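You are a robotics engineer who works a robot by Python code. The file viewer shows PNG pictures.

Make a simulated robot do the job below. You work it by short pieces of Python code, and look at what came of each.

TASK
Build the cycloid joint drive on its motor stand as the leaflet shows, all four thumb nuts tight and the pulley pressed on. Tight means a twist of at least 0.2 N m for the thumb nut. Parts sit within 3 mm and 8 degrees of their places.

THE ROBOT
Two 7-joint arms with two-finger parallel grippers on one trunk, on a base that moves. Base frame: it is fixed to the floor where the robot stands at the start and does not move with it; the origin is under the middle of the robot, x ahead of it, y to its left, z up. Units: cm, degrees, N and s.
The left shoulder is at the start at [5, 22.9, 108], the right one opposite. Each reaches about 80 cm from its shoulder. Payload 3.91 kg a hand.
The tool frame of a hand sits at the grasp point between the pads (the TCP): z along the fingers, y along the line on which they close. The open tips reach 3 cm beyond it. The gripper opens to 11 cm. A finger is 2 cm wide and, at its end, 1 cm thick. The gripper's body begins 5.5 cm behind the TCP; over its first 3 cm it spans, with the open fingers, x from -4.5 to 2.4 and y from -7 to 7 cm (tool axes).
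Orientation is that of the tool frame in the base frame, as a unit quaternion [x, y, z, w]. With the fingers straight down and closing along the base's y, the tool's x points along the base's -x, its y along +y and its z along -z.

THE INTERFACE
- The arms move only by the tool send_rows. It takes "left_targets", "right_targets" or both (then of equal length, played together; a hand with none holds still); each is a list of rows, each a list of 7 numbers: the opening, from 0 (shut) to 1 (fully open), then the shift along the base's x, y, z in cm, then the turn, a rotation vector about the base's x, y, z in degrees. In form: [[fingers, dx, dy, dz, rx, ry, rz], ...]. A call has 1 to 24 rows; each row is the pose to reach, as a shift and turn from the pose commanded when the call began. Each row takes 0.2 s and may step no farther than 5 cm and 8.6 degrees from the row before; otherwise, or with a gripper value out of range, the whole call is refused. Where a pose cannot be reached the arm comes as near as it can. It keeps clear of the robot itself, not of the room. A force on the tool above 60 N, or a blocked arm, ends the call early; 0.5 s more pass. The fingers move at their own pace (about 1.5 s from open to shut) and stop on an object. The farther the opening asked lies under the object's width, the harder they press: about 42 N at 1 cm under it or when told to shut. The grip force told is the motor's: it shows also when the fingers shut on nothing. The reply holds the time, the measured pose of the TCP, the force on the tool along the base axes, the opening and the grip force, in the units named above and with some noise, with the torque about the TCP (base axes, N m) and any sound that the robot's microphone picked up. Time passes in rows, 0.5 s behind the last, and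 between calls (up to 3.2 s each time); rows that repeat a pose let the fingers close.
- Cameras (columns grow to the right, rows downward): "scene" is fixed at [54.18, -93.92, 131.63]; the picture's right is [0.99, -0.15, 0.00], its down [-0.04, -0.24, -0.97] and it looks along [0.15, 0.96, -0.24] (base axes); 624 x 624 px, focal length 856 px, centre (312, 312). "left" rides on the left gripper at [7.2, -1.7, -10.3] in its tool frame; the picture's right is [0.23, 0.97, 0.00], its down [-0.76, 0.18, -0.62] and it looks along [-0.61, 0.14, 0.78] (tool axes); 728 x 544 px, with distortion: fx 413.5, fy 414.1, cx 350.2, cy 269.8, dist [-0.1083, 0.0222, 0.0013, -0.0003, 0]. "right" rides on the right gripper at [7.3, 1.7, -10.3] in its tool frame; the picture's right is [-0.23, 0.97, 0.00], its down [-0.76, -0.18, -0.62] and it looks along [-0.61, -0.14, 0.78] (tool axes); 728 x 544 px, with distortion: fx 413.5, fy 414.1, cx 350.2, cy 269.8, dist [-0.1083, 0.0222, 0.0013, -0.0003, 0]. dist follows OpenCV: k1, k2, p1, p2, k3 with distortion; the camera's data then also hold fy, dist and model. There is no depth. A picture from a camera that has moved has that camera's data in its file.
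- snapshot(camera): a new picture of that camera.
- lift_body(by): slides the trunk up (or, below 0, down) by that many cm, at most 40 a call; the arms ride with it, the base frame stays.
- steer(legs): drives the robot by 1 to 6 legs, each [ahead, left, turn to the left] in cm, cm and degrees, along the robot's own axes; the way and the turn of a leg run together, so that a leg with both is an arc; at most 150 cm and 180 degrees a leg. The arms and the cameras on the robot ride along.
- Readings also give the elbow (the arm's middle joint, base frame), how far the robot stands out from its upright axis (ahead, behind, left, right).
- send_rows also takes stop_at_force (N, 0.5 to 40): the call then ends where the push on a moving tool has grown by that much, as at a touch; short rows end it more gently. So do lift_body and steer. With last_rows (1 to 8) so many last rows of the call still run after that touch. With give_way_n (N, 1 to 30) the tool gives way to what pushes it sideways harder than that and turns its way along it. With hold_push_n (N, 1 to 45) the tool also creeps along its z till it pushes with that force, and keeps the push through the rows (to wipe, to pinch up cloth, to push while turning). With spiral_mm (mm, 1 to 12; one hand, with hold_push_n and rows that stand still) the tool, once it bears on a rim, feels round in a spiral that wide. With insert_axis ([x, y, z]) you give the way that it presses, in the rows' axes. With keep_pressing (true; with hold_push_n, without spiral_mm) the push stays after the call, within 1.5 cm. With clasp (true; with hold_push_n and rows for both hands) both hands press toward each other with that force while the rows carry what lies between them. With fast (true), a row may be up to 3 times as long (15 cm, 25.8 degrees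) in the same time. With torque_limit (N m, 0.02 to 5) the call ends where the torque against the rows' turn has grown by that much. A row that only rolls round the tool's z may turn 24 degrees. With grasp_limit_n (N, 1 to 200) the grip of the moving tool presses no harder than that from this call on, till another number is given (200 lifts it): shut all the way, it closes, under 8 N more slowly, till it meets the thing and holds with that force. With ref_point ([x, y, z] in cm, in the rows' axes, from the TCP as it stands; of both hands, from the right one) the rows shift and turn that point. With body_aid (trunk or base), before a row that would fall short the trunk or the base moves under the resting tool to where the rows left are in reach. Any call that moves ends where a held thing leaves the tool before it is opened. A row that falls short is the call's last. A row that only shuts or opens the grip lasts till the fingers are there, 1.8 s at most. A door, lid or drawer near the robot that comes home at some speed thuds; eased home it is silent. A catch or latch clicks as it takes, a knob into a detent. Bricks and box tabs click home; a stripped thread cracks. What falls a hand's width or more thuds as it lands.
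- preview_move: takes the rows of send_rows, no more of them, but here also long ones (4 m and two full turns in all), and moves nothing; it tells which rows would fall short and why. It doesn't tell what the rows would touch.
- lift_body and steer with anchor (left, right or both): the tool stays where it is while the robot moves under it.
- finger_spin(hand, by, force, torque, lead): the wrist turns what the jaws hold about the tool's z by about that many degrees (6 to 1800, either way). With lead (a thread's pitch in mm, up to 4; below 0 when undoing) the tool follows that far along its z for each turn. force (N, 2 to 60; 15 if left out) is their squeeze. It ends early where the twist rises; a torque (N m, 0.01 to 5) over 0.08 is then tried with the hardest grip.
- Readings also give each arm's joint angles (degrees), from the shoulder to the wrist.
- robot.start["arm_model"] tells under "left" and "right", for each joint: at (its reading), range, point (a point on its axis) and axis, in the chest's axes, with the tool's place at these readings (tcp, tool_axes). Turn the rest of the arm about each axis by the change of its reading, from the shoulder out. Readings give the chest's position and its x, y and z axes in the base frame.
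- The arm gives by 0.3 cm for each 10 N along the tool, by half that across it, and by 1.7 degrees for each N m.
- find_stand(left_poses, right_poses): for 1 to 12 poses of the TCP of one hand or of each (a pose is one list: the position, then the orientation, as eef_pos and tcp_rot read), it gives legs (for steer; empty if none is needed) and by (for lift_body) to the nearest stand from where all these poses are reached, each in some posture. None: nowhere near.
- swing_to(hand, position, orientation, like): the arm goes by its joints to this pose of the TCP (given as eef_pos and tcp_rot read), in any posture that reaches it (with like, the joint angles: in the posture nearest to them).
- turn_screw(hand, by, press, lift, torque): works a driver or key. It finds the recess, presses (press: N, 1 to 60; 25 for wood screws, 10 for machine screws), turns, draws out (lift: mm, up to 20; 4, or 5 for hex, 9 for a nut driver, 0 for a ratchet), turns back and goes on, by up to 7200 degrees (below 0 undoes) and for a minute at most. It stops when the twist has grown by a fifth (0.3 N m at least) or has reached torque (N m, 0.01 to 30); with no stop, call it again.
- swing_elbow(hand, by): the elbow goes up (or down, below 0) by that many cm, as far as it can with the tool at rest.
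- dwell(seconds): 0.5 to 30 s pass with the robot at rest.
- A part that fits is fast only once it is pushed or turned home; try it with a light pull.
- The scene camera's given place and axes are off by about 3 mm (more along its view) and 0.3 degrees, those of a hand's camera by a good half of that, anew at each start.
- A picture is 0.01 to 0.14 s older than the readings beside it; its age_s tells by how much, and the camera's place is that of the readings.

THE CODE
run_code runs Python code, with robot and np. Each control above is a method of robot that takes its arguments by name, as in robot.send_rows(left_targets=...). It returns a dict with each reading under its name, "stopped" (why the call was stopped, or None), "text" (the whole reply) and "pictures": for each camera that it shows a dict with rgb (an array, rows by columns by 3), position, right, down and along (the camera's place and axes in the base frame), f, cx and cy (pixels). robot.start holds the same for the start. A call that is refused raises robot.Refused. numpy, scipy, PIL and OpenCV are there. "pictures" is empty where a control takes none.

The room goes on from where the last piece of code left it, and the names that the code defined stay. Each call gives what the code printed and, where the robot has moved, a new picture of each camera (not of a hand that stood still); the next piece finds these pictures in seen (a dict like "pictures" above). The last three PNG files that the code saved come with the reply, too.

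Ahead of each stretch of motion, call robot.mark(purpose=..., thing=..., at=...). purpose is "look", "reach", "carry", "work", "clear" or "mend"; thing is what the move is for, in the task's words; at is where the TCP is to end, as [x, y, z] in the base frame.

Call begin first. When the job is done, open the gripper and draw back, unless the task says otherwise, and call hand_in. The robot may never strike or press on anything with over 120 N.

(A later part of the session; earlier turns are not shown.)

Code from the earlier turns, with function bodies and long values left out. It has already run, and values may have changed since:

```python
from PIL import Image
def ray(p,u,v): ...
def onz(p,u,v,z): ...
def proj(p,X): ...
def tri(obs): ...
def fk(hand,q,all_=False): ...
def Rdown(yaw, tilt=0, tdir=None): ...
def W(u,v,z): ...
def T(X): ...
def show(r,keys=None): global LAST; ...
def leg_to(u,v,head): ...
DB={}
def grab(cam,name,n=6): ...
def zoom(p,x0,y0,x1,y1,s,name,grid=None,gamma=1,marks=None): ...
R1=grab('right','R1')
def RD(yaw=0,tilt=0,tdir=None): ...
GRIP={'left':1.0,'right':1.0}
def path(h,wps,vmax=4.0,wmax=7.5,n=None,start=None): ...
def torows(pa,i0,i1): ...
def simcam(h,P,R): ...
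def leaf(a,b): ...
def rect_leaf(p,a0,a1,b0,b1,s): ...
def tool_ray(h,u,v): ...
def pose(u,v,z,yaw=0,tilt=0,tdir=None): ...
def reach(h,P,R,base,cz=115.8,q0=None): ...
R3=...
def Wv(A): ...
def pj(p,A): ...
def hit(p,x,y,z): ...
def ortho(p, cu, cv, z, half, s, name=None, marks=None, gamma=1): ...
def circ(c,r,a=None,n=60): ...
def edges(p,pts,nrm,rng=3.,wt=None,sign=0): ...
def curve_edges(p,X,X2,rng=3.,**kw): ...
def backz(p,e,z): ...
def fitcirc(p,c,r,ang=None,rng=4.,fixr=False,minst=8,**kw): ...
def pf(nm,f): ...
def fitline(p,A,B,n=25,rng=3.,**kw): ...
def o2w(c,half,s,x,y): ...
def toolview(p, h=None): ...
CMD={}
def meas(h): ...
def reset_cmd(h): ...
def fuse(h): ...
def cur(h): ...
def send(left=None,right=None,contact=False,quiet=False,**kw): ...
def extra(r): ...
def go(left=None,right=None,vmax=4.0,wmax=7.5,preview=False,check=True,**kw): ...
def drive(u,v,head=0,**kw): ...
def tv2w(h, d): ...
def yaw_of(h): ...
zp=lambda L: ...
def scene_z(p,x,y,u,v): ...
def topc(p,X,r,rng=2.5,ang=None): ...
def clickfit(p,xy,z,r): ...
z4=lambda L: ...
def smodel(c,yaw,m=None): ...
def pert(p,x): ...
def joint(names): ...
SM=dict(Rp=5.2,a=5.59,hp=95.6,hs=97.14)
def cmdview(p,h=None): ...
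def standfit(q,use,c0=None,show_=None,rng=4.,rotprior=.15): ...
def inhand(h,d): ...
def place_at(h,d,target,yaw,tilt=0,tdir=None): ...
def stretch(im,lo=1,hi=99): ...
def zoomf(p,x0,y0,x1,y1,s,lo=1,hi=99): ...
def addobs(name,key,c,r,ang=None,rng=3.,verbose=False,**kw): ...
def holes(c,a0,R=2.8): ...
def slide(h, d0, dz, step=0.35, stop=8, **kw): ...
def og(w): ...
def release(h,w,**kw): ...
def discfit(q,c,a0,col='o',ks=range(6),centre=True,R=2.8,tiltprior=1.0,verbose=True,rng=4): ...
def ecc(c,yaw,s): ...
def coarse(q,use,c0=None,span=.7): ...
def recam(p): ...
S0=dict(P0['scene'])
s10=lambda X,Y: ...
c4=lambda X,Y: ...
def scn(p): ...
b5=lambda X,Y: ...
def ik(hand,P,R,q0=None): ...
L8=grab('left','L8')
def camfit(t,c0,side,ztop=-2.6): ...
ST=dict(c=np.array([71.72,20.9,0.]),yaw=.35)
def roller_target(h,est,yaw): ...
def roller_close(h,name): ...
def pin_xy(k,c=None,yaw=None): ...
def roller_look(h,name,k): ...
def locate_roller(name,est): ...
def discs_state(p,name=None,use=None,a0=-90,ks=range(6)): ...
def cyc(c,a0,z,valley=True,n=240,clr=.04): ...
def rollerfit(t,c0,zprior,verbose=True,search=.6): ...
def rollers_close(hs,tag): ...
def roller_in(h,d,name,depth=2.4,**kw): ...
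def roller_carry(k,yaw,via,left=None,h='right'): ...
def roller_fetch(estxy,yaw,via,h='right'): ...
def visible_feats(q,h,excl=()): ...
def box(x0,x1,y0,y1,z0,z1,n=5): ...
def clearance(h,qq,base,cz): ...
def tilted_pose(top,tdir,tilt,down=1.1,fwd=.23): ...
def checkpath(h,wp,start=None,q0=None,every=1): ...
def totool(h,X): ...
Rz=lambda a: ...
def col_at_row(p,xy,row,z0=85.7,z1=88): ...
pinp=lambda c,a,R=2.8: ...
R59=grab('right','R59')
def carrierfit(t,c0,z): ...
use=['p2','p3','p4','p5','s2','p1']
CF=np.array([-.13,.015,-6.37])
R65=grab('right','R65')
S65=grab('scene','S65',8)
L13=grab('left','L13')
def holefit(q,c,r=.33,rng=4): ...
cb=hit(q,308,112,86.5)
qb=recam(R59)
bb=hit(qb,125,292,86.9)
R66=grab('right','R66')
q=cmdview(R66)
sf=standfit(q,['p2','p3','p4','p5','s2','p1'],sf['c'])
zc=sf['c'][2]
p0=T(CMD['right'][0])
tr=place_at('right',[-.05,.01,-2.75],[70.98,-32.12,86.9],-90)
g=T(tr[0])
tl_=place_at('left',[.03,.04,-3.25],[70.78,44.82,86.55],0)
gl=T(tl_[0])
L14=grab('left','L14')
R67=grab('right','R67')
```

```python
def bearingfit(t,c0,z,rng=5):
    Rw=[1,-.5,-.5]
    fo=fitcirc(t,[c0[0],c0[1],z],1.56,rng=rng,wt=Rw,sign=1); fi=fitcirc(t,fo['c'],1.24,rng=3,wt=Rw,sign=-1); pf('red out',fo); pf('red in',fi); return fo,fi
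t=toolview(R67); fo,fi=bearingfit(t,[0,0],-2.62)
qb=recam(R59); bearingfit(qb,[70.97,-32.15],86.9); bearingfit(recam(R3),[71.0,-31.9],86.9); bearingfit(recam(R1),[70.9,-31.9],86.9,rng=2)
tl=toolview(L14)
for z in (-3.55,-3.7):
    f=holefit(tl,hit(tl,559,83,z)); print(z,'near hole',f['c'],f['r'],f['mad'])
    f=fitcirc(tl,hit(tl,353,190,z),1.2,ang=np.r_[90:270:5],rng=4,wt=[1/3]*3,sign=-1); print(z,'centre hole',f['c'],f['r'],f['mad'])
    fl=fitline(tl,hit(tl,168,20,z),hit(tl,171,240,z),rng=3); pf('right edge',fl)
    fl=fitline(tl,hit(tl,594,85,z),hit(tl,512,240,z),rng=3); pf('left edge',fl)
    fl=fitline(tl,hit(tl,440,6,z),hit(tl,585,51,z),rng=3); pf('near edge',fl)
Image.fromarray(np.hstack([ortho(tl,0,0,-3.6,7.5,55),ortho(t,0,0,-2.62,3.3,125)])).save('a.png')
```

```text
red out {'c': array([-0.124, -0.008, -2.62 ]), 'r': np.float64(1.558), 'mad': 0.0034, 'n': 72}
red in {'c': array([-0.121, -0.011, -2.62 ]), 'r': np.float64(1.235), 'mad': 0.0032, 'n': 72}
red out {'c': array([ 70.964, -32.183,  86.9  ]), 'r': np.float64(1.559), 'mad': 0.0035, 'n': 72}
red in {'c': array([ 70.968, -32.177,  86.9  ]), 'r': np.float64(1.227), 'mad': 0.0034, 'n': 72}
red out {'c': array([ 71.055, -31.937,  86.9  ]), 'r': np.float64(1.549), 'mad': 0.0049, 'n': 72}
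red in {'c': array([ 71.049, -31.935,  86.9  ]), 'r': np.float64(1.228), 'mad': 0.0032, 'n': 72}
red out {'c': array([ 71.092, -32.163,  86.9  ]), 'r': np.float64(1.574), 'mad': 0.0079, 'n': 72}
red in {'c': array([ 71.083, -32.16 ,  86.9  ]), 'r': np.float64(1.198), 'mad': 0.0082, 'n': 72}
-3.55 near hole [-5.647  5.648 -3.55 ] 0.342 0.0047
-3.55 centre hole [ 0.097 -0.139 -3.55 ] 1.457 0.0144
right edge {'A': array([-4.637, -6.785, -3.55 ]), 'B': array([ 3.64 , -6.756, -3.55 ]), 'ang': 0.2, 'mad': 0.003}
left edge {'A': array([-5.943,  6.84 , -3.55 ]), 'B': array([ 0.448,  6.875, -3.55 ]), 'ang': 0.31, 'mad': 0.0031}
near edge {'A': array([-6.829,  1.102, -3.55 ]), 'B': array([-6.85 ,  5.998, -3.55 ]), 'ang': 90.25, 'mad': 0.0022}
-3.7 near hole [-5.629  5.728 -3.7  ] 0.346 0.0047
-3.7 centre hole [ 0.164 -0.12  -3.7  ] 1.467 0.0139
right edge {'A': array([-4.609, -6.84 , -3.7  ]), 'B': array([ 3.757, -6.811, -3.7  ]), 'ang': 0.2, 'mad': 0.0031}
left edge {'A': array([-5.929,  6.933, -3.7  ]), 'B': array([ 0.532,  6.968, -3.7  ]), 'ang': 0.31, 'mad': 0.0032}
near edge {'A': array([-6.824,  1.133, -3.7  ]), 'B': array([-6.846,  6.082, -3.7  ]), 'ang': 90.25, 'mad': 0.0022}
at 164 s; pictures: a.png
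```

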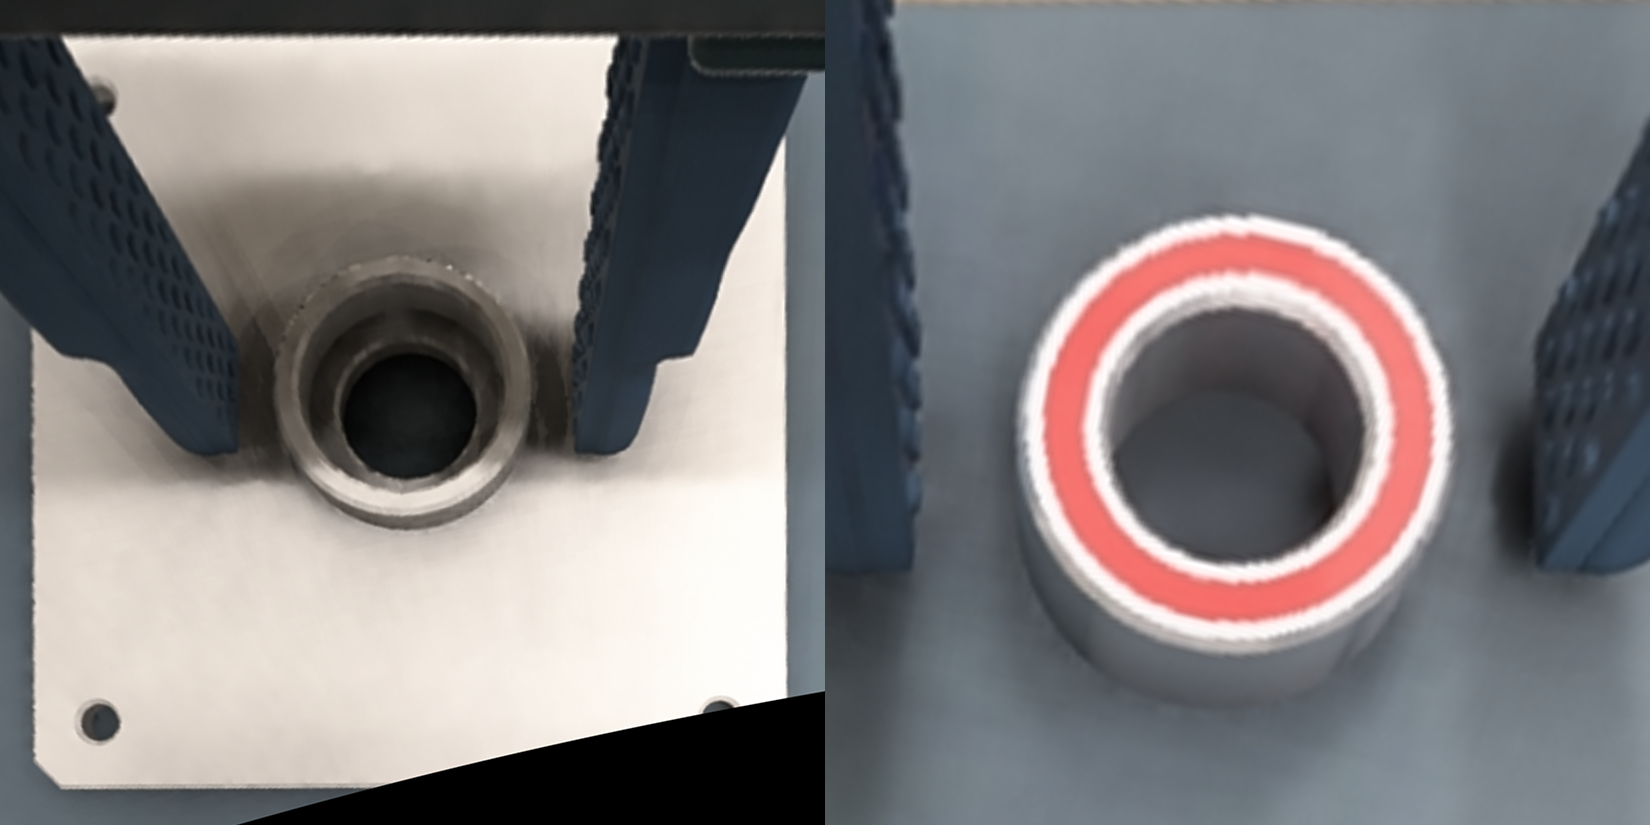

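```python
dl=tv2w('left',[-.06,.01,-.2]); dr=tv2w('right',[-.07,-.02,.17])
robot.mark(purpose='reach',thing='cover plate',at=list(CMD['left'][0]+dl))
r=send(left=[[og(5.3),*dl,0,0,0],[og(3.),*dl,0,0,0]],right=[[og(4.6),*dr,0,0,0],[og(2.),*dr,0,0,0]],grasp_limit_n=36)
def platefit(tl,z0=-3.33,c0=(0.03,.04)):
    a=fitline(tl,[c0[0]-4.4,c0[1]-6.8,z0],[c0[0]+3.4,c0[1]-6.8,z0],rng=4); b=fitline(tl,[c0[0]-5.7,c0[1]+6.8,z0],[c0[0]+.3,c0[1]+6.8,z0],rng=4)
    n=fitline(tl,[c0[0]-6.8,c0[1]+1.6,z0],[c0[0]-6.8,c0[1]+5.8,z0],rng=4)
    at=lambda f,u:f['A'][1]+(u-f['A'][0])*(f['B'][1]-f['A'][1])/(f['B'][0]-f['A'][0])
    wdt=at(b,-2)-at(a,-2); yaw=(a['ang']+b['ang'])/2; cam=T(tl['position']); k=13.6/wdt
    z=cam[2]+(z0-cam[2])*k; v=cam[1]+((at(a,0)+at(b,0))/2-cam[1])*k
    un=(n['A'][0]+n['B'][0])/2+np.radians(yaw)*3.7; u=cam[0]+(un-cam[0])*k+6.8
    print('plate',np.round([u,v,z],3),'yaw',round(yaw,2),'edges',a['ang'],b['ang'],n['ang'],a['mad'],b['mad'],n['mad']); return np.array([u,v,z]),yaw
L15=grab('left','L15'); PC,PY=platefit(toolview(L15))
R68=grab('right','R68'); fo,fi=bearingfit(toolview(R68),[-.05,0],-2.79)
```

```text
left uvz [70.62 44.86 89.5 ] xyz [45.17, 70.42, 89.5] F [0.1, 0.4, -0.6] M [-0.04, 0.0, -0.02] w 4.33 gf 32.9 q [61.8, 69.6, -87.2, 107.1, 73.0, -70.6, 30.2]
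right uvz [ 71.01 -32.28  89.74] xyz [78.0, 0.62, 89.74] F [-0.4, 0.0, 0.2] M [0.0, 0.01, 0.0] w 3.4 gf 33.2 q [78.6, 95.9, -114.9, 123.9, -111.2, 60.0, -46.3]
t 165.2 stopped None base [33.39, 19.79, 34.8] chest [33.08, 19.78, 125.03]
plate [ 0.082  0.043 -3.315] yaw 0.17 edges 0.11 0.23 90.12 0.0035 0.0058 0.0024
red out {'c': array([-0.177,  0.006, -2.79 ]), 'r': np.float64(1.55), 'mad': 0.0031, 'n': 72}
red in {'c': array([-0.175,  0.006, -2.79 ]), 'r': np.float64(1.226), 'mad': 0.0031, 'n': 72}
at 165 s; pictures: scene, right, left
```

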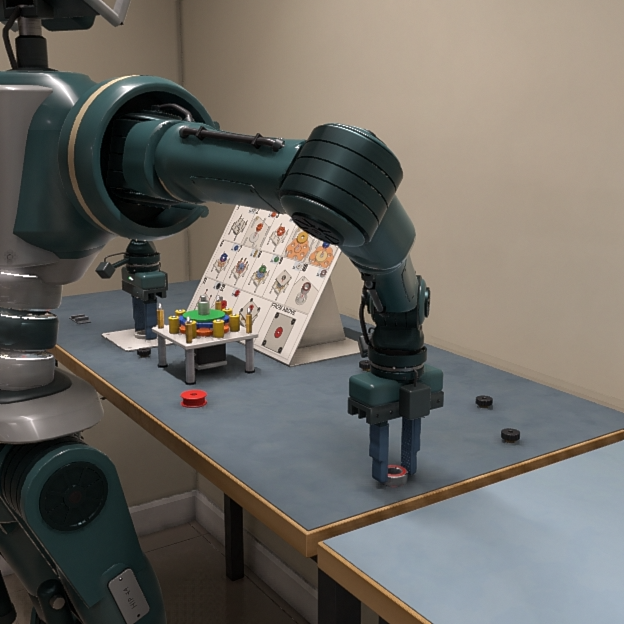

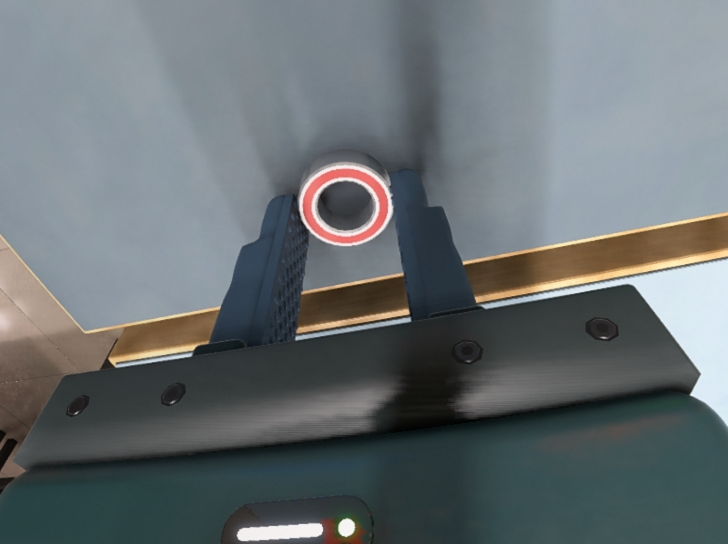

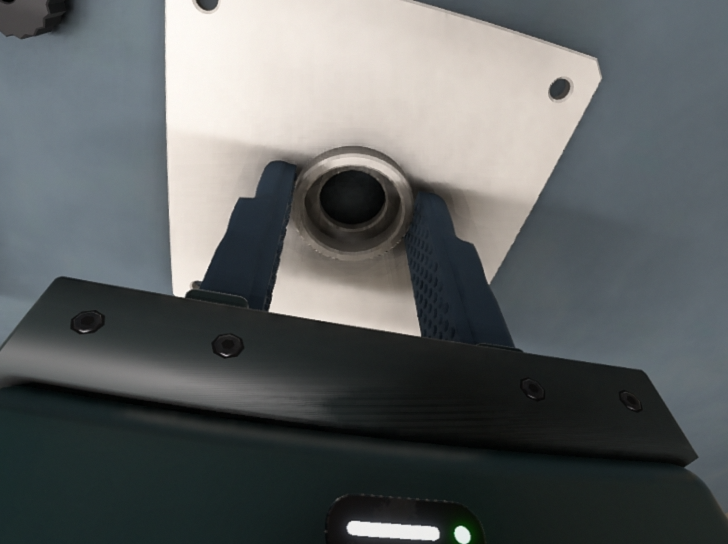

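```python
ps=grab('scene','sc_now',2); pl=grab('left','l_now',2); pr=grab('right','r_now',2)
Image.fromarray(ps['rgb']).save('a.png'); Image.fromarray(pl['rgb']).save('b.png'); Image.fromarray(pr['rgb']).save('c.png')
print(ST, SM, list(DB.keys()))
```

```text
{'c': array([71.72, 20.9 ,  0.  ]), 'yaw': 0.35} {'Rp': 5.2, 'a': 5.59, 'hp': 95.6, 'hs': 97.14} ['L1', 'R1', 'S1', 'L2', 'L3', 'R3', 'R4', 'R5', 'R6', 'R7', 'R8', 'S8', 'R9', 'R10', 'R11', 'R12', 'R13', 'R14', 'L4', 'R15', 'S15', 'L5', 'L6', 'L7', 'L8', 'R16', 'R17', 'R18', 'R19', 'R20', 'R21', 'R22', 'R23', 'R24', 'R25', 'R26', 'R26g', 'R27', 'R28', 'R29', 'R30', 'R31', 'R32', 'R33', 'R34', 'R35', 'L9', 'R36', 'L40', 'R40', 'L40g', 'R40g', 'L11', 'L12', 'R41', 'R42', 'R43', 'R43g', 'R44', 'R45', 'R46', 'R46g', 'R47', 'R48', 'R49', 'R49g', 'R50', 'R51', 'R52', 'R53', 'R54', 'R55', 'R56', 'R57', 'R58', 'S58', 'R59', 'R60', 'S60', 'R61', 'S61', 'R62', 'R63', 'S63', 'R64', 'R65', 'S65', 'L13', 'R66', 'L14', 'R67', 'L15', 'R68', 'sc_now', 'l_now', 'r_now']
at 165 s; pictures: a.png, b.png, c.png
```

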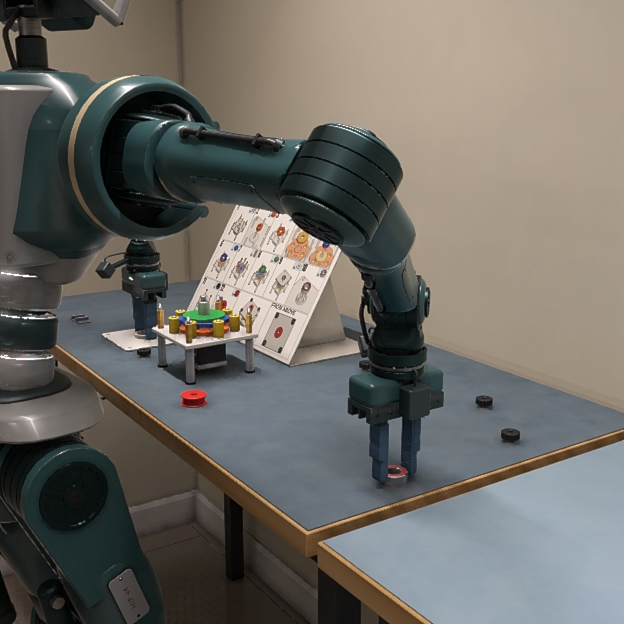

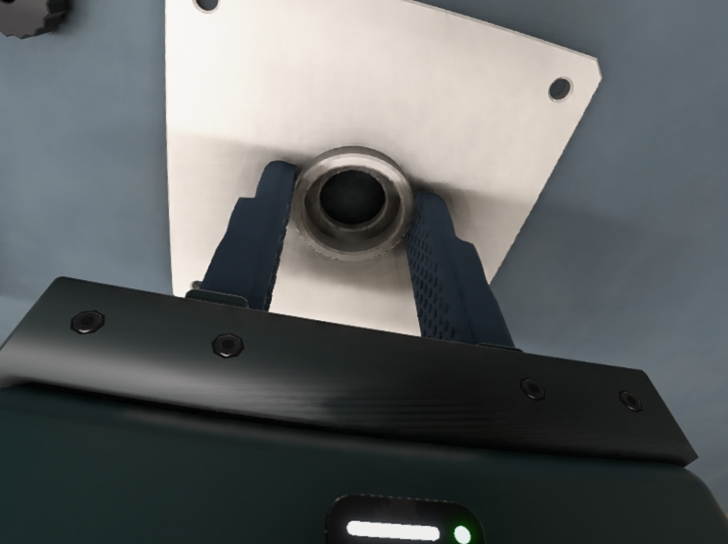

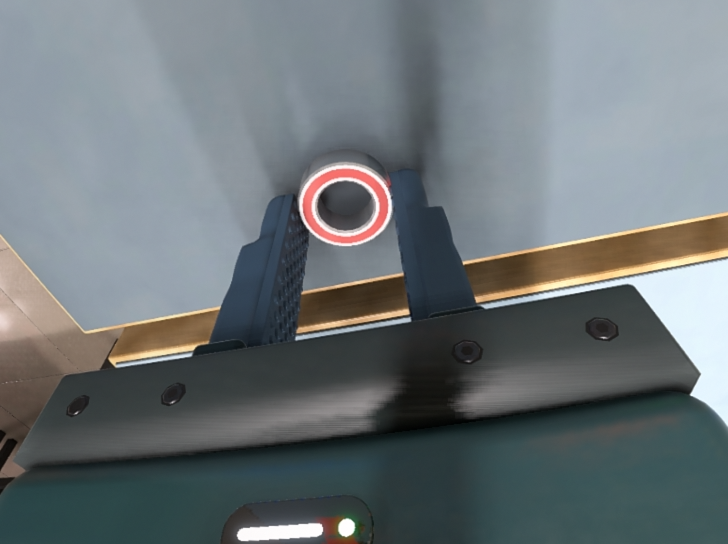

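```python
g=GRIP['left']; yw=0.35-PY
Pend=W(71.65,28.8,103.1)
robot.mark(purpose='carry',thing='cover plate',at=[float(x) for x in place_at('left',PC,[71.75,20.95,96.4],yw)[0]])
r=go(left=[(W(70.65,44.85,91.0),RD(0),g),(W(70.8,43.3,97.5),RD(0),g),(W(71.2,37.5,102.3),RD(yw),g),(Pend,RD(yw),g)],vmax=3.2)
p=grab('left','L16')
print(r['left_width'])
pc,py=platefit(toolview(p),PC[2],PC[:2])
q=cmdview(p); print(T(CMD['left'][0]))
Image.fromarray(p['rgb']).save('a.png')
zoom(p,0,0,400,330,2.5,'b.png',marks=pj(q,list(smodel(ST['c'],ST['yaw']).values())))
```

```text
left uvz [ 71.54  28.74 103.17] xyz [52.79, 56.19, 103.17] F [-1.0, 0.5, -1.0] M [0.0, 0.03, 0.0] w 4.28 gf 32.7 q [75.8, 51.9, -79.3, 123.8, 82.4, -94.5, 60.7]
t 167.4 stopped None base [33.39, 19.79, 34.8] chest [33.16, 19.83, 124.82]
4.28
plate [ 0.07   0.038 -3.321] yaw 0.01 edges 0.17 -0.14 90.12 0.005 0.0063 0.0016
[ 71.61663679  28.78175779 103.12139762]
at 167 s; pictures: scene, left, a.png, b.png
```

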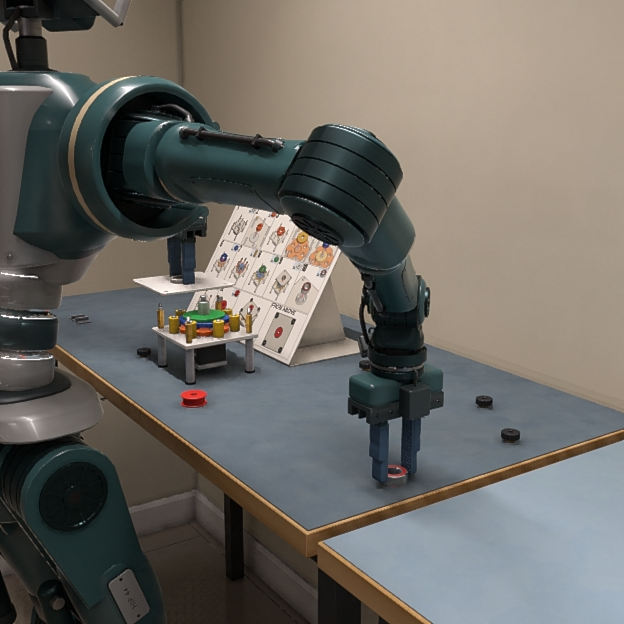

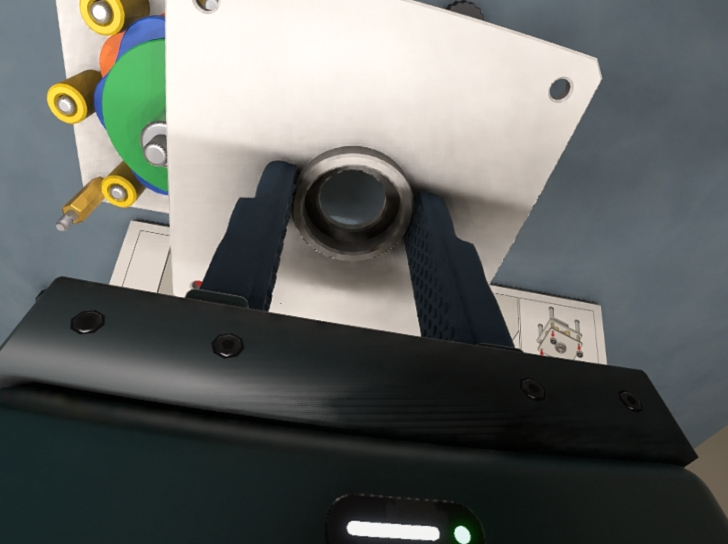

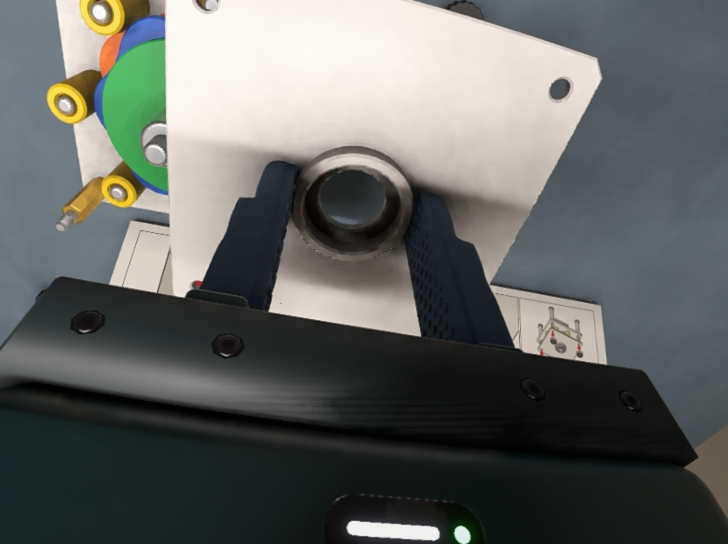

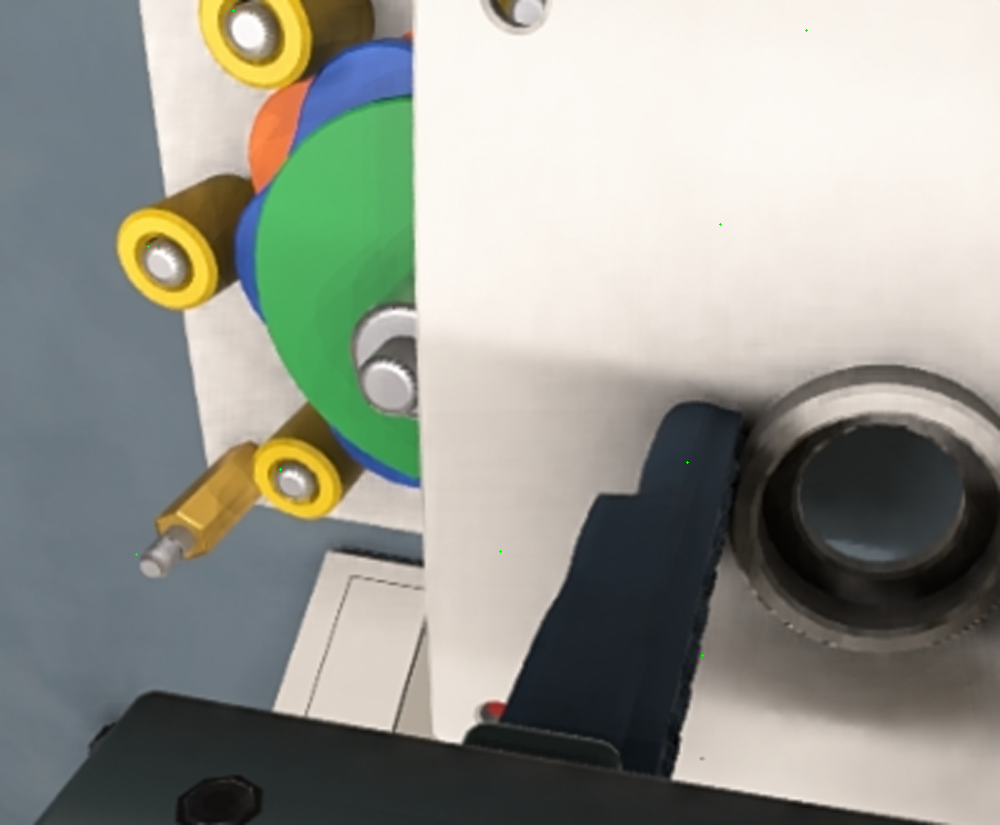

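```python
M=smodel(ST['c'],ST['yaw'])
for k in M: print(k,pj(q,M[k]).round(0))
use=[k for k in M if pj(q,M[k])[0][0]<135 and 0<pj(q,M[k])[0][1]<260]
print(use)
c0=coarse(q,use); print(c0)
sf=standfit(q,use,c0)
# carrier pin top
X=hit(q,155.3,153.5,98.65); print(X)
f=topc(q,X,.40,rng=2.5); print({k:v for k,v in f.items() if k!='e'})
zoom(p,30,0,260,260,4,'b.png',marks=np.r_[pj(q,list(sf['M'].values())),pj(q,circ([*sf['c'][:2],98.65+sf['c'][2]],.5,n=24)),pj(q,circ([*sf['c'][:2],97.5+sf['c'][2]],1.0,n=24))])
```

```text
p0 [[59. 98.]]
p1 [[112. 187.]]
p2 [[200. 220.]]
p3 [[275. 184.]]
p4 [[288.  89.]]
p5 [[206.  -3.]]
p6 [[93.  4.]]
s0 [[ 54. 221.]]
s1 [[281. 262.]]
s2 [[322.  12.]]
s3 [[ -4. -55.]]
['p0', 'p1', 'p6', 's0']
[71.98 21.1   0.  ]
stand [7.1971e+01 2.1139e+01 3.7000e-02] yaw 0.42 tilt [-0.02  0.  ] {'p0': [0.3, -0.0], 'p1': [0.2, 0.2], 'p6': [-0.1, 0.0], 's0': [-0.1, -0.0]}
[71.98163289 21.16190834 98.65      ]
{'c': array([72.001, 21.143, 98.65 ]), 'r': np.float64(0.386), 'mad': 0.0063, 'n': 36}
at 167 s; pictures: b.png
```

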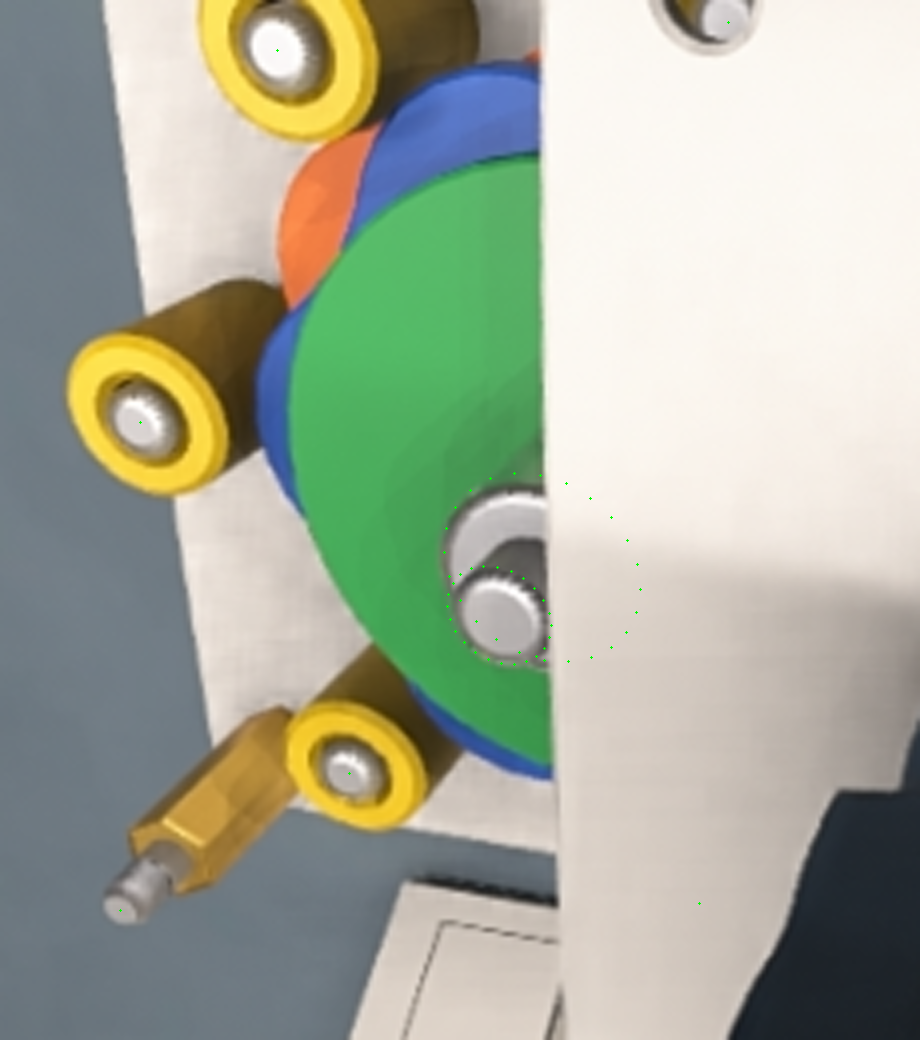

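```python
PC=np.array([.075,.04,-3.32]); PY=.08
CL=np.array([71.98,21.14]); yw=0.40-PY
P1,R1=place_at('left',PC,[*CL,99.6],yw); P2,_=place_at('left',PC,[*CL,98.1],yw)
Pm,_=place_at('left',PC,[CL[0]-.03,CL[1]+1.5,99.8],yw)
r=go(left=[(Pm,R1,g),(P1,R1,g),(P2,R1,g)],vmax=1.8)
p=grab('left','L17'); q=cmdview(p); t=toolview(p)
pc,py=platefit(t,PC[2],PC[:2])
print(T(CMD['left'][0]),inhand('left',PC))
M=smodel([*CL,0],.42)
zoom(p,170,0,620,280,2.2,'b.png',marks=np.r_[pj(q,list(M.values())),pj(q,circ([*CL,98.65],.39,n=24))])
```

```text
left uvz [ 71.75  20.99 101.39] xyz [56.24, 49.25, 101.39] F [0.5, 1.1, -0.9] M [-0.01, 0.04, 0.0] w 4.28 gf 32.0 q [74.0, 37.6, -81.7, 121.1, 78.5, -95.3, 72.1]
t 169.1 stopped None base [33.39, 19.79, 34.8] chest [33.16, 19.83, 124.82]
plate [ 0.057  0.042 -3.311] yaw 0.05 edges 0.14 -0.04 89.78 0.0045 0.0053 0.005
[ 71.85765997  21.06726189 101.41091443] [71.93050238 21.10804976 98.09087597]
at 169 s; pictures: scene, left, b.png
```

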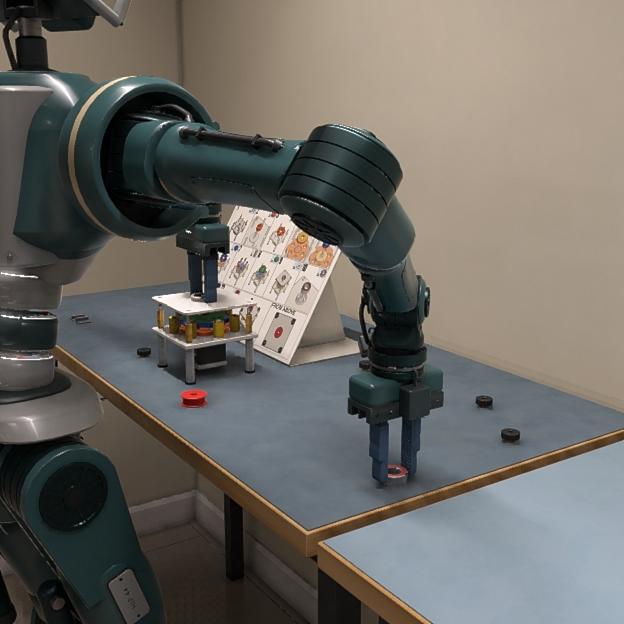

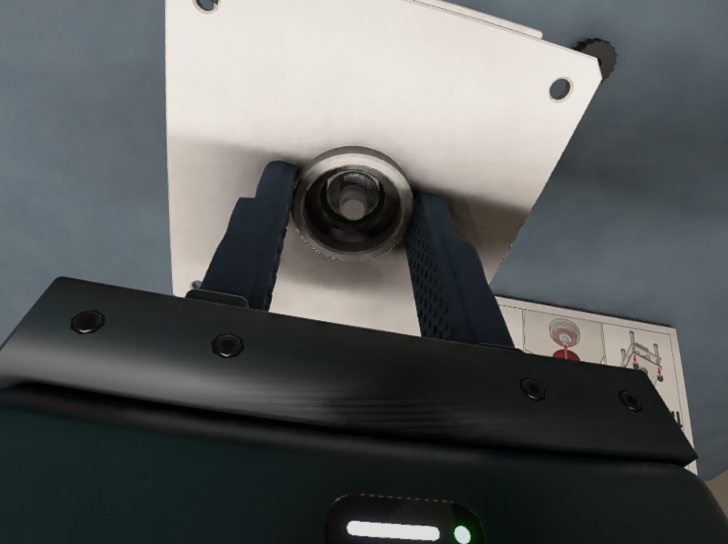

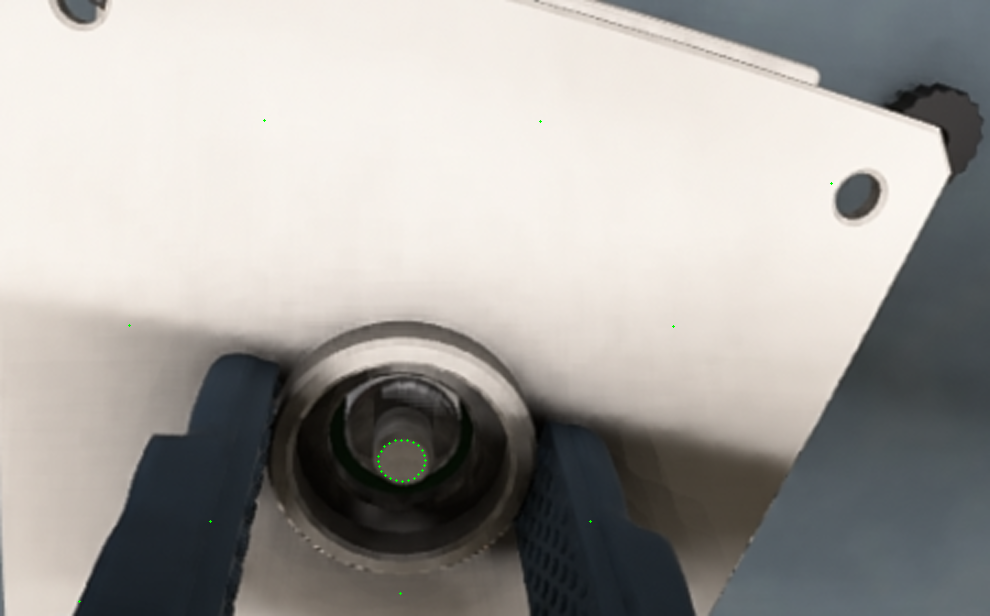

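```python
zt=98.68-T(CMD['left'][0])[2]
f=topc(t,[pc[0],pc[1],zt],.39,rng=2.5); print({k:v for k,v in f.items() if k!='e'})
f2=fitcirc(t,[pc[0],pc[1],zt-1.15],.9,ang=np.r_[100:261:5],rng=3,wt=[1/3]*3,sign=1,minst=3); print({k:v for k,v in f2.items() if k!='e'})
# plate holes
for (i,j) in ((-1,1),(-1,-1)):
    try:
        h=fitcirc(t,[pc[0]+5.6*i,pc[1]+5.6*j,pc[2]],.42,ang=np.arange(0,360,10) if j>0 else np.r_[-90:91:10],rng=1.5,wt=[1/3]*3,sign=-1,minst=2); print(i,j,{k:v for k,v in h.items() if k!='e'})
    except Exception as e: print(e)
im=zoom(p,310,155,400,240,8,None,gamma=.6,marks=np.r_[f['e'],f2['e']])
Image.fromarray(im).save('a.png')
d=np.array([f['c'][0],f['c'][1]])
zoom(p,180,0,240,30,12,'b.png',gamma=.8,marks=np.r_[pj(t,circ([d[0]-5.59+.04*0,d[1]-5.59,zt-1.51],.3,n=36)),pj(t,circ([d[0]-5.59,d[1]-5.59,zt-1.51],.197,n=24))])
print('offset',f['c'][:2]-pc[:2],f2['c'][:2]-pc[:2])
```

```text
{'c': array([ 0.135,  0.095, -2.731]), 'r': np.float64(0.425), 'mad': 0.0088, 'n': 36}
{'c': array([ 0.424, -0.041, -3.881]), 'r': np.float64(1.217), 'mad': 0.0228, 'n': 31}
-1 1 {'c': array([-5.533,  5.635, -3.311]), 'r': np.float64(0.339), 'mad': 0.0027, 'n': 36}
-1 -1 {'c': array([-5.487, -5.558, -3.311]), 'r': np.float64(0.33), 'mad': 0.0042, 'n': 19}
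offset [0.07811834 0.05328286] [ 0.36711834 -0.08271714]
at 169 s; pictures: a.png, b.png
```

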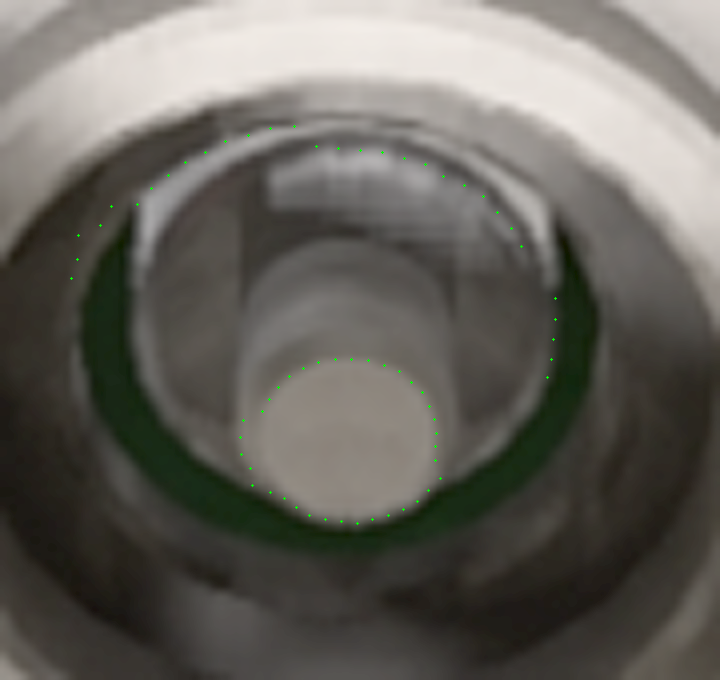

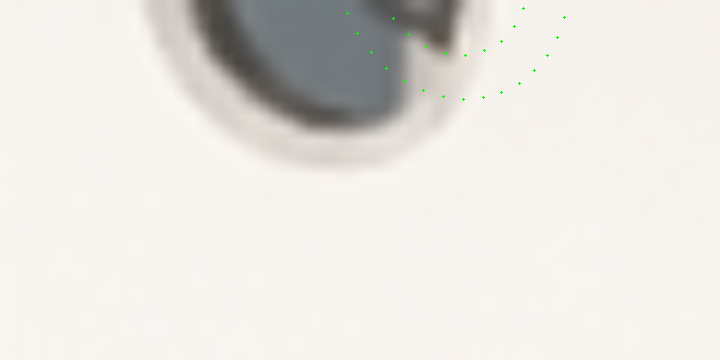

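```python
z0=T(CMD['left'][0])[2]
r=slide('left',[.05,.055,0],2.1,step=.3,stop=9,give_way_n=2)
print('drop',z0-T(r['left_eef_pos'])[2])
p=grab('left','L18'); t=toolview(p); pc,py=platefit(t,PC[2],PC[:2])
Image.fromarray(p['rgb']).save('a.png')
ps=grab('scene','S70',4); zoom(ps,130,270,280,390,6,'b.png')
```

```text
left uvz [71.76 20.98 99.85] xyz [56.26, 49.24, 99.85] F [0.4, -1.2, -0.2] M [0.04, 0.09, 0.02] w 4.28 gf 33.2 q [72.1, 37.7, -82.8, 120.5, 76.1, -93.8, 71.5]
t 171.6 stopped stopped in row 9 (left hand): the force on the tool changed by as much as was asked; the commanded pose now lies on the row's line, as far along as the tool got base [33.39, 19.79, 34.8] chest [33.15, 19.81, 124.81]
drop 1.560914427825793
plate [-0.054  0.039 -3.323] yaw 0.07 edges 0.13 0.02 90.05 0.0036 0.0075 0.0033
at 172 s; pictures: scene, left, a.png, b.png
```

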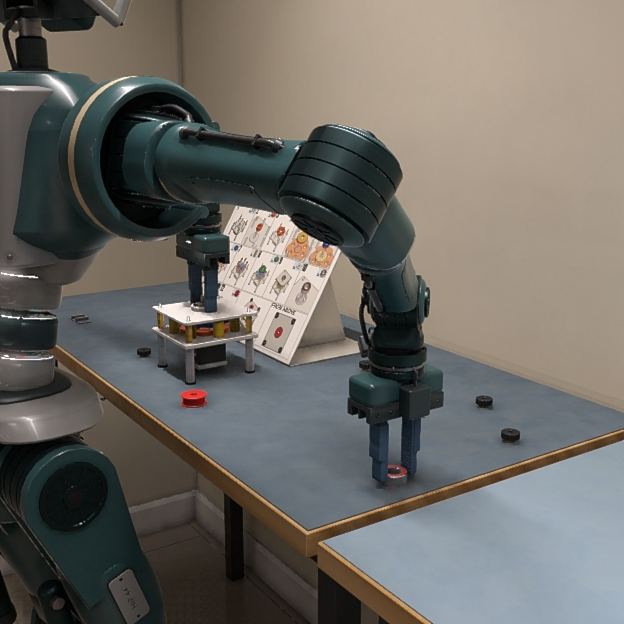

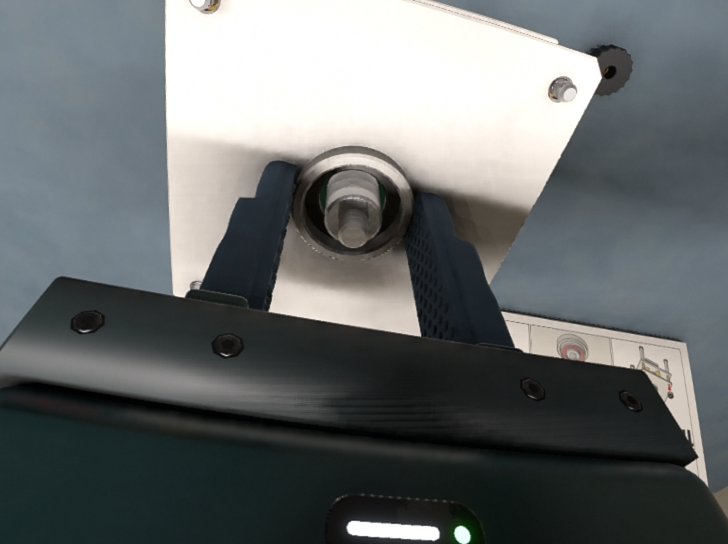

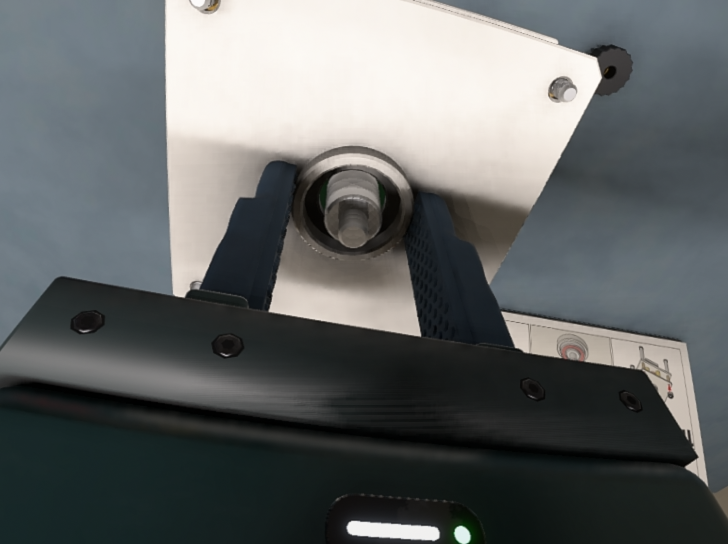

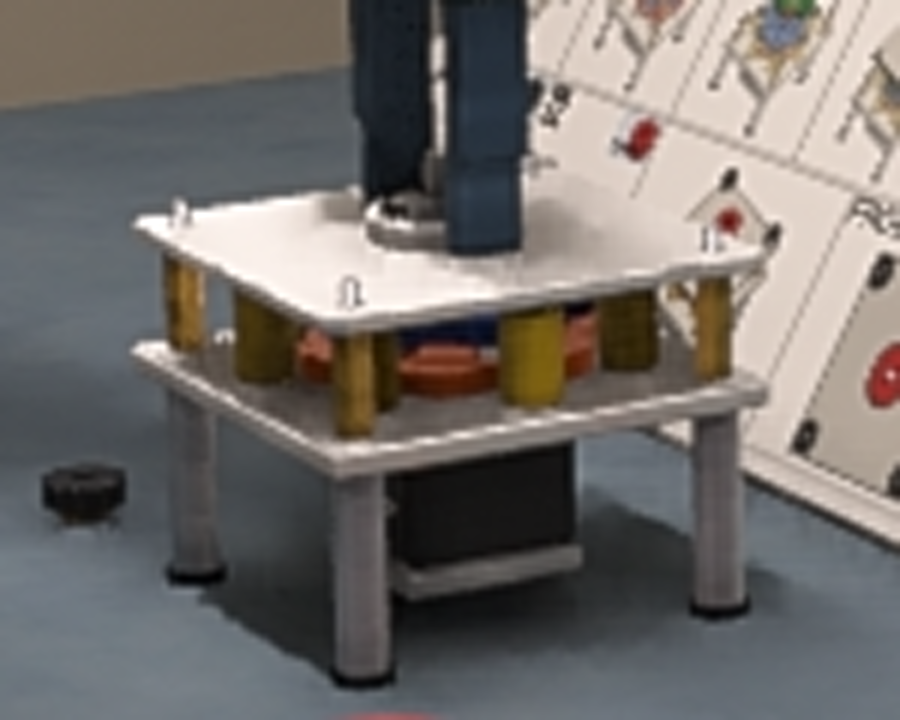

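```python
p16=DB['L16']; q16=simcam('left',W(71.61663679,28.78175779,103.12139762),RD(.18)); q16['rgb']=p16['rgb']; q16['f32']=p16['f32']
s0=sf['M']['s0']
mk=np.r_[pj(q16,circ([s0[0],s0[1],96.1],.3,n=24)),pj(q16,circ([s0[0],s0[1],96.1],.55,n=36)),pj(q16,circ([s0[0],s0[1],97.17],.2,n=12))]
a=zoom(p16,45,190,105,245,12,None,marks=mk)
b=zoom(p,535,65,595,120,12,None)
Image.fromarray(np.concatenate([a,b],1)).save('a.png')
# stud tops in tool view
for (i,j,x,y) in ((-1,1,569,94),(-1,-1,197,-1)):
    for z in (-2.5,-2.6,-2.7):
        try:
            f=topc(t,hit(t,x,y,z),.197,rng=2); print(z,f['c'],f['r'],f['n'])
        except Exception as e: print(e)
zoom(p,575,35,645,105,10,'b.png',gamma=.6)
q=recam(p)
print(hit(q,611,69,87.0))
```

```text
-2.5 [-5.589  5.571 -2.5  ] 0.187 34
-2.6 [-5.577  5.628 -2.6  ] 0.188 34
-2.7 [-5.563  5.685 -2.7  ] 0.189 34
-2.5 [-5.548 -5.577 -2.5  ] 0.203 28
-2.6 [-5.534 -5.607 -2.6  ] 0.205 28
-2.7 [-5.521 -5.637 -2.7  ] 0.206 28
[65.5715318  34.03924845 87.        ]
at 172 s; pictures: a.png, b.png
```

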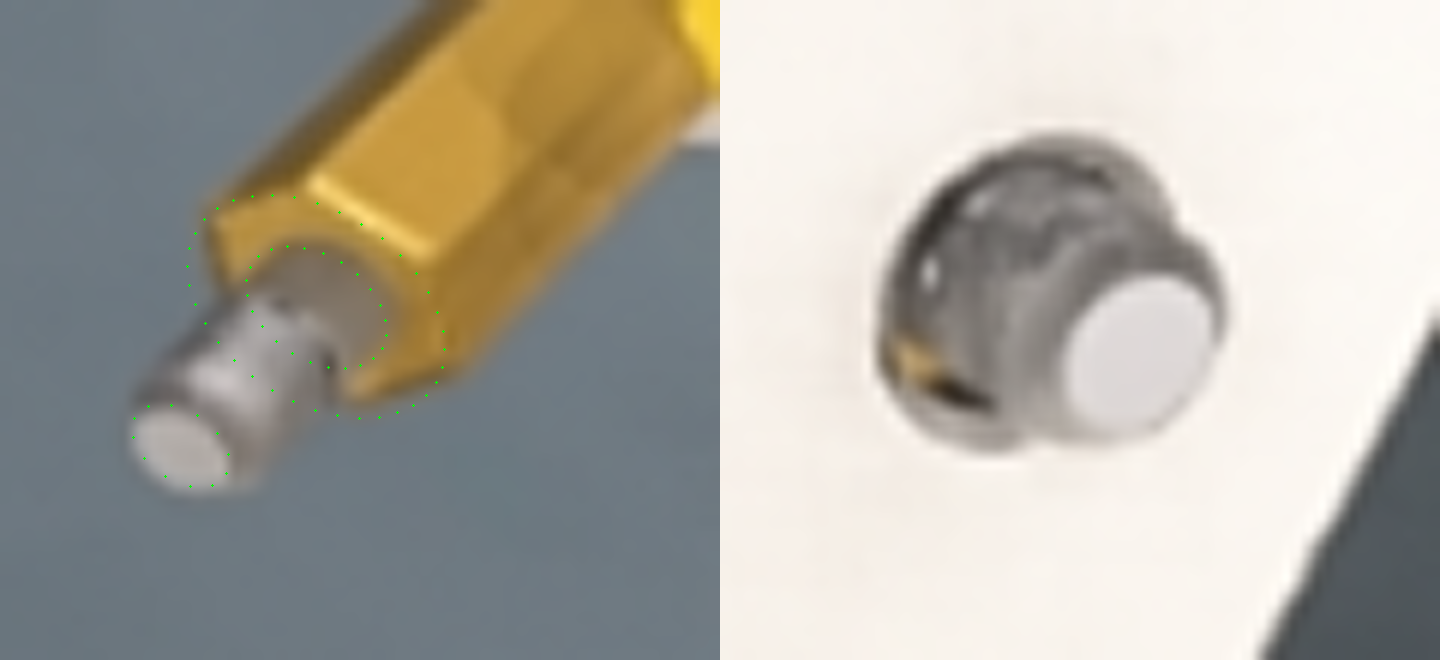

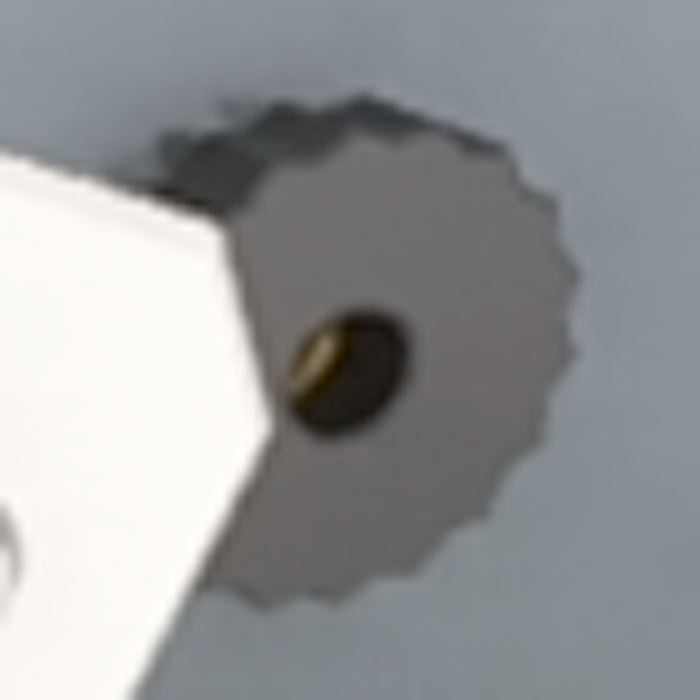

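```python
BC=np.array([-0.15,0.006,-2.83])
PL=T(CMD['left'][0]); PR=T(CMD['right'][0]); gr=GRIP['right']
Pb,Rb=place_at('right',BC,[71.75,20.95,100.6],-90)
lw=[(W(PL[0],PL[1],PL[2]+1.5),RD(0),og(5.6)),(W(PL[0]-.2,PL[1]+.6,103.4),RD(-2),og(5.6)),(W(69.5,29,104.2),RD(-35),og(5.2)),(W(65.6,41,100),RD(-90),og(4.4))]
rw=[(W(PR[0],PR[1],PR[2]+1.5),RD(-90),gr),(W(71.1,-27,97),RD(-90),gr),(W(71.4,-5,103.5),RD(-90),gr),(W(71.7,15,104.2),RD(-90),gr),(Pb,Rb,gr)]
go(left=lw,right=rw,preview=True)
robot.mark(purpose='clear',thing='cover plate',at=[float(x) for x in CMD['left'][0]])
release('left',5.6)
robot.mark(purpose='carry',thing='bearing',at=[float(x) for x in place_at('right',BC,[71.75,20.95,97.6],-90)[0]])
r=go(left=lw,right=rw)
p=grab('right','R70'); pl=grab('left','L19'); q=cmdview(p); t=toolview(p)
fo,fi=bearingfit(t,BC[:2],BC[2])
M=smodel(ST['c'],ST['yaw'])
zoom(p,0,0,728,400,1.6,'a.png',marks=pj(q,[M['s%d'%i] for i in range(4)]))
Image.fromarray(pl['rgb']).save('b.png')
```

```text
16 rows; every row is in reach
t 172.1 stopped None base [33.39, 19.79, 34.8] chest [33.16, 19.82, 124.82]
left uvz [65.69 40.95 99.82] xyz [42.34, 64.8, 99.82] F [-0.8, -0.4, 0.3] M [0.01, 0.01, -0.04] w 4.49 gf 0.0 q [68.5, 79.0, -79.7, 128.0, 80.2, -83.9, -50.7]
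right uvz [ 71.56  20.99 103.33] xyz [56.07, 49.17, 103.33] F [-0.2, 0.2, 0.0] M [0.02, -0.04, -0.03] w 3.4 gf 33.2 q [89.2, -3.3, -93.5, 90.8, -90.7, 86.5, 14.2]
t 176.2 stopped None base [33.39, 19.79, 34.8] chest [33.13, 19.73, 124.71]
red out {'c': array([-1.62e-01,  2.00e-03, -2.83e+00]), 'r': np.float64(1.552), 'mad': 0.0025, 'n': 72}
red in {'c': array([-1.59e-01,  1.00e-03, -2.83e+00]), 'r': np.float64(1.23), 'mad': 0.0022, 'n': 72}
at 176 s; pictures: scene, right, left, a.png, b.png
```

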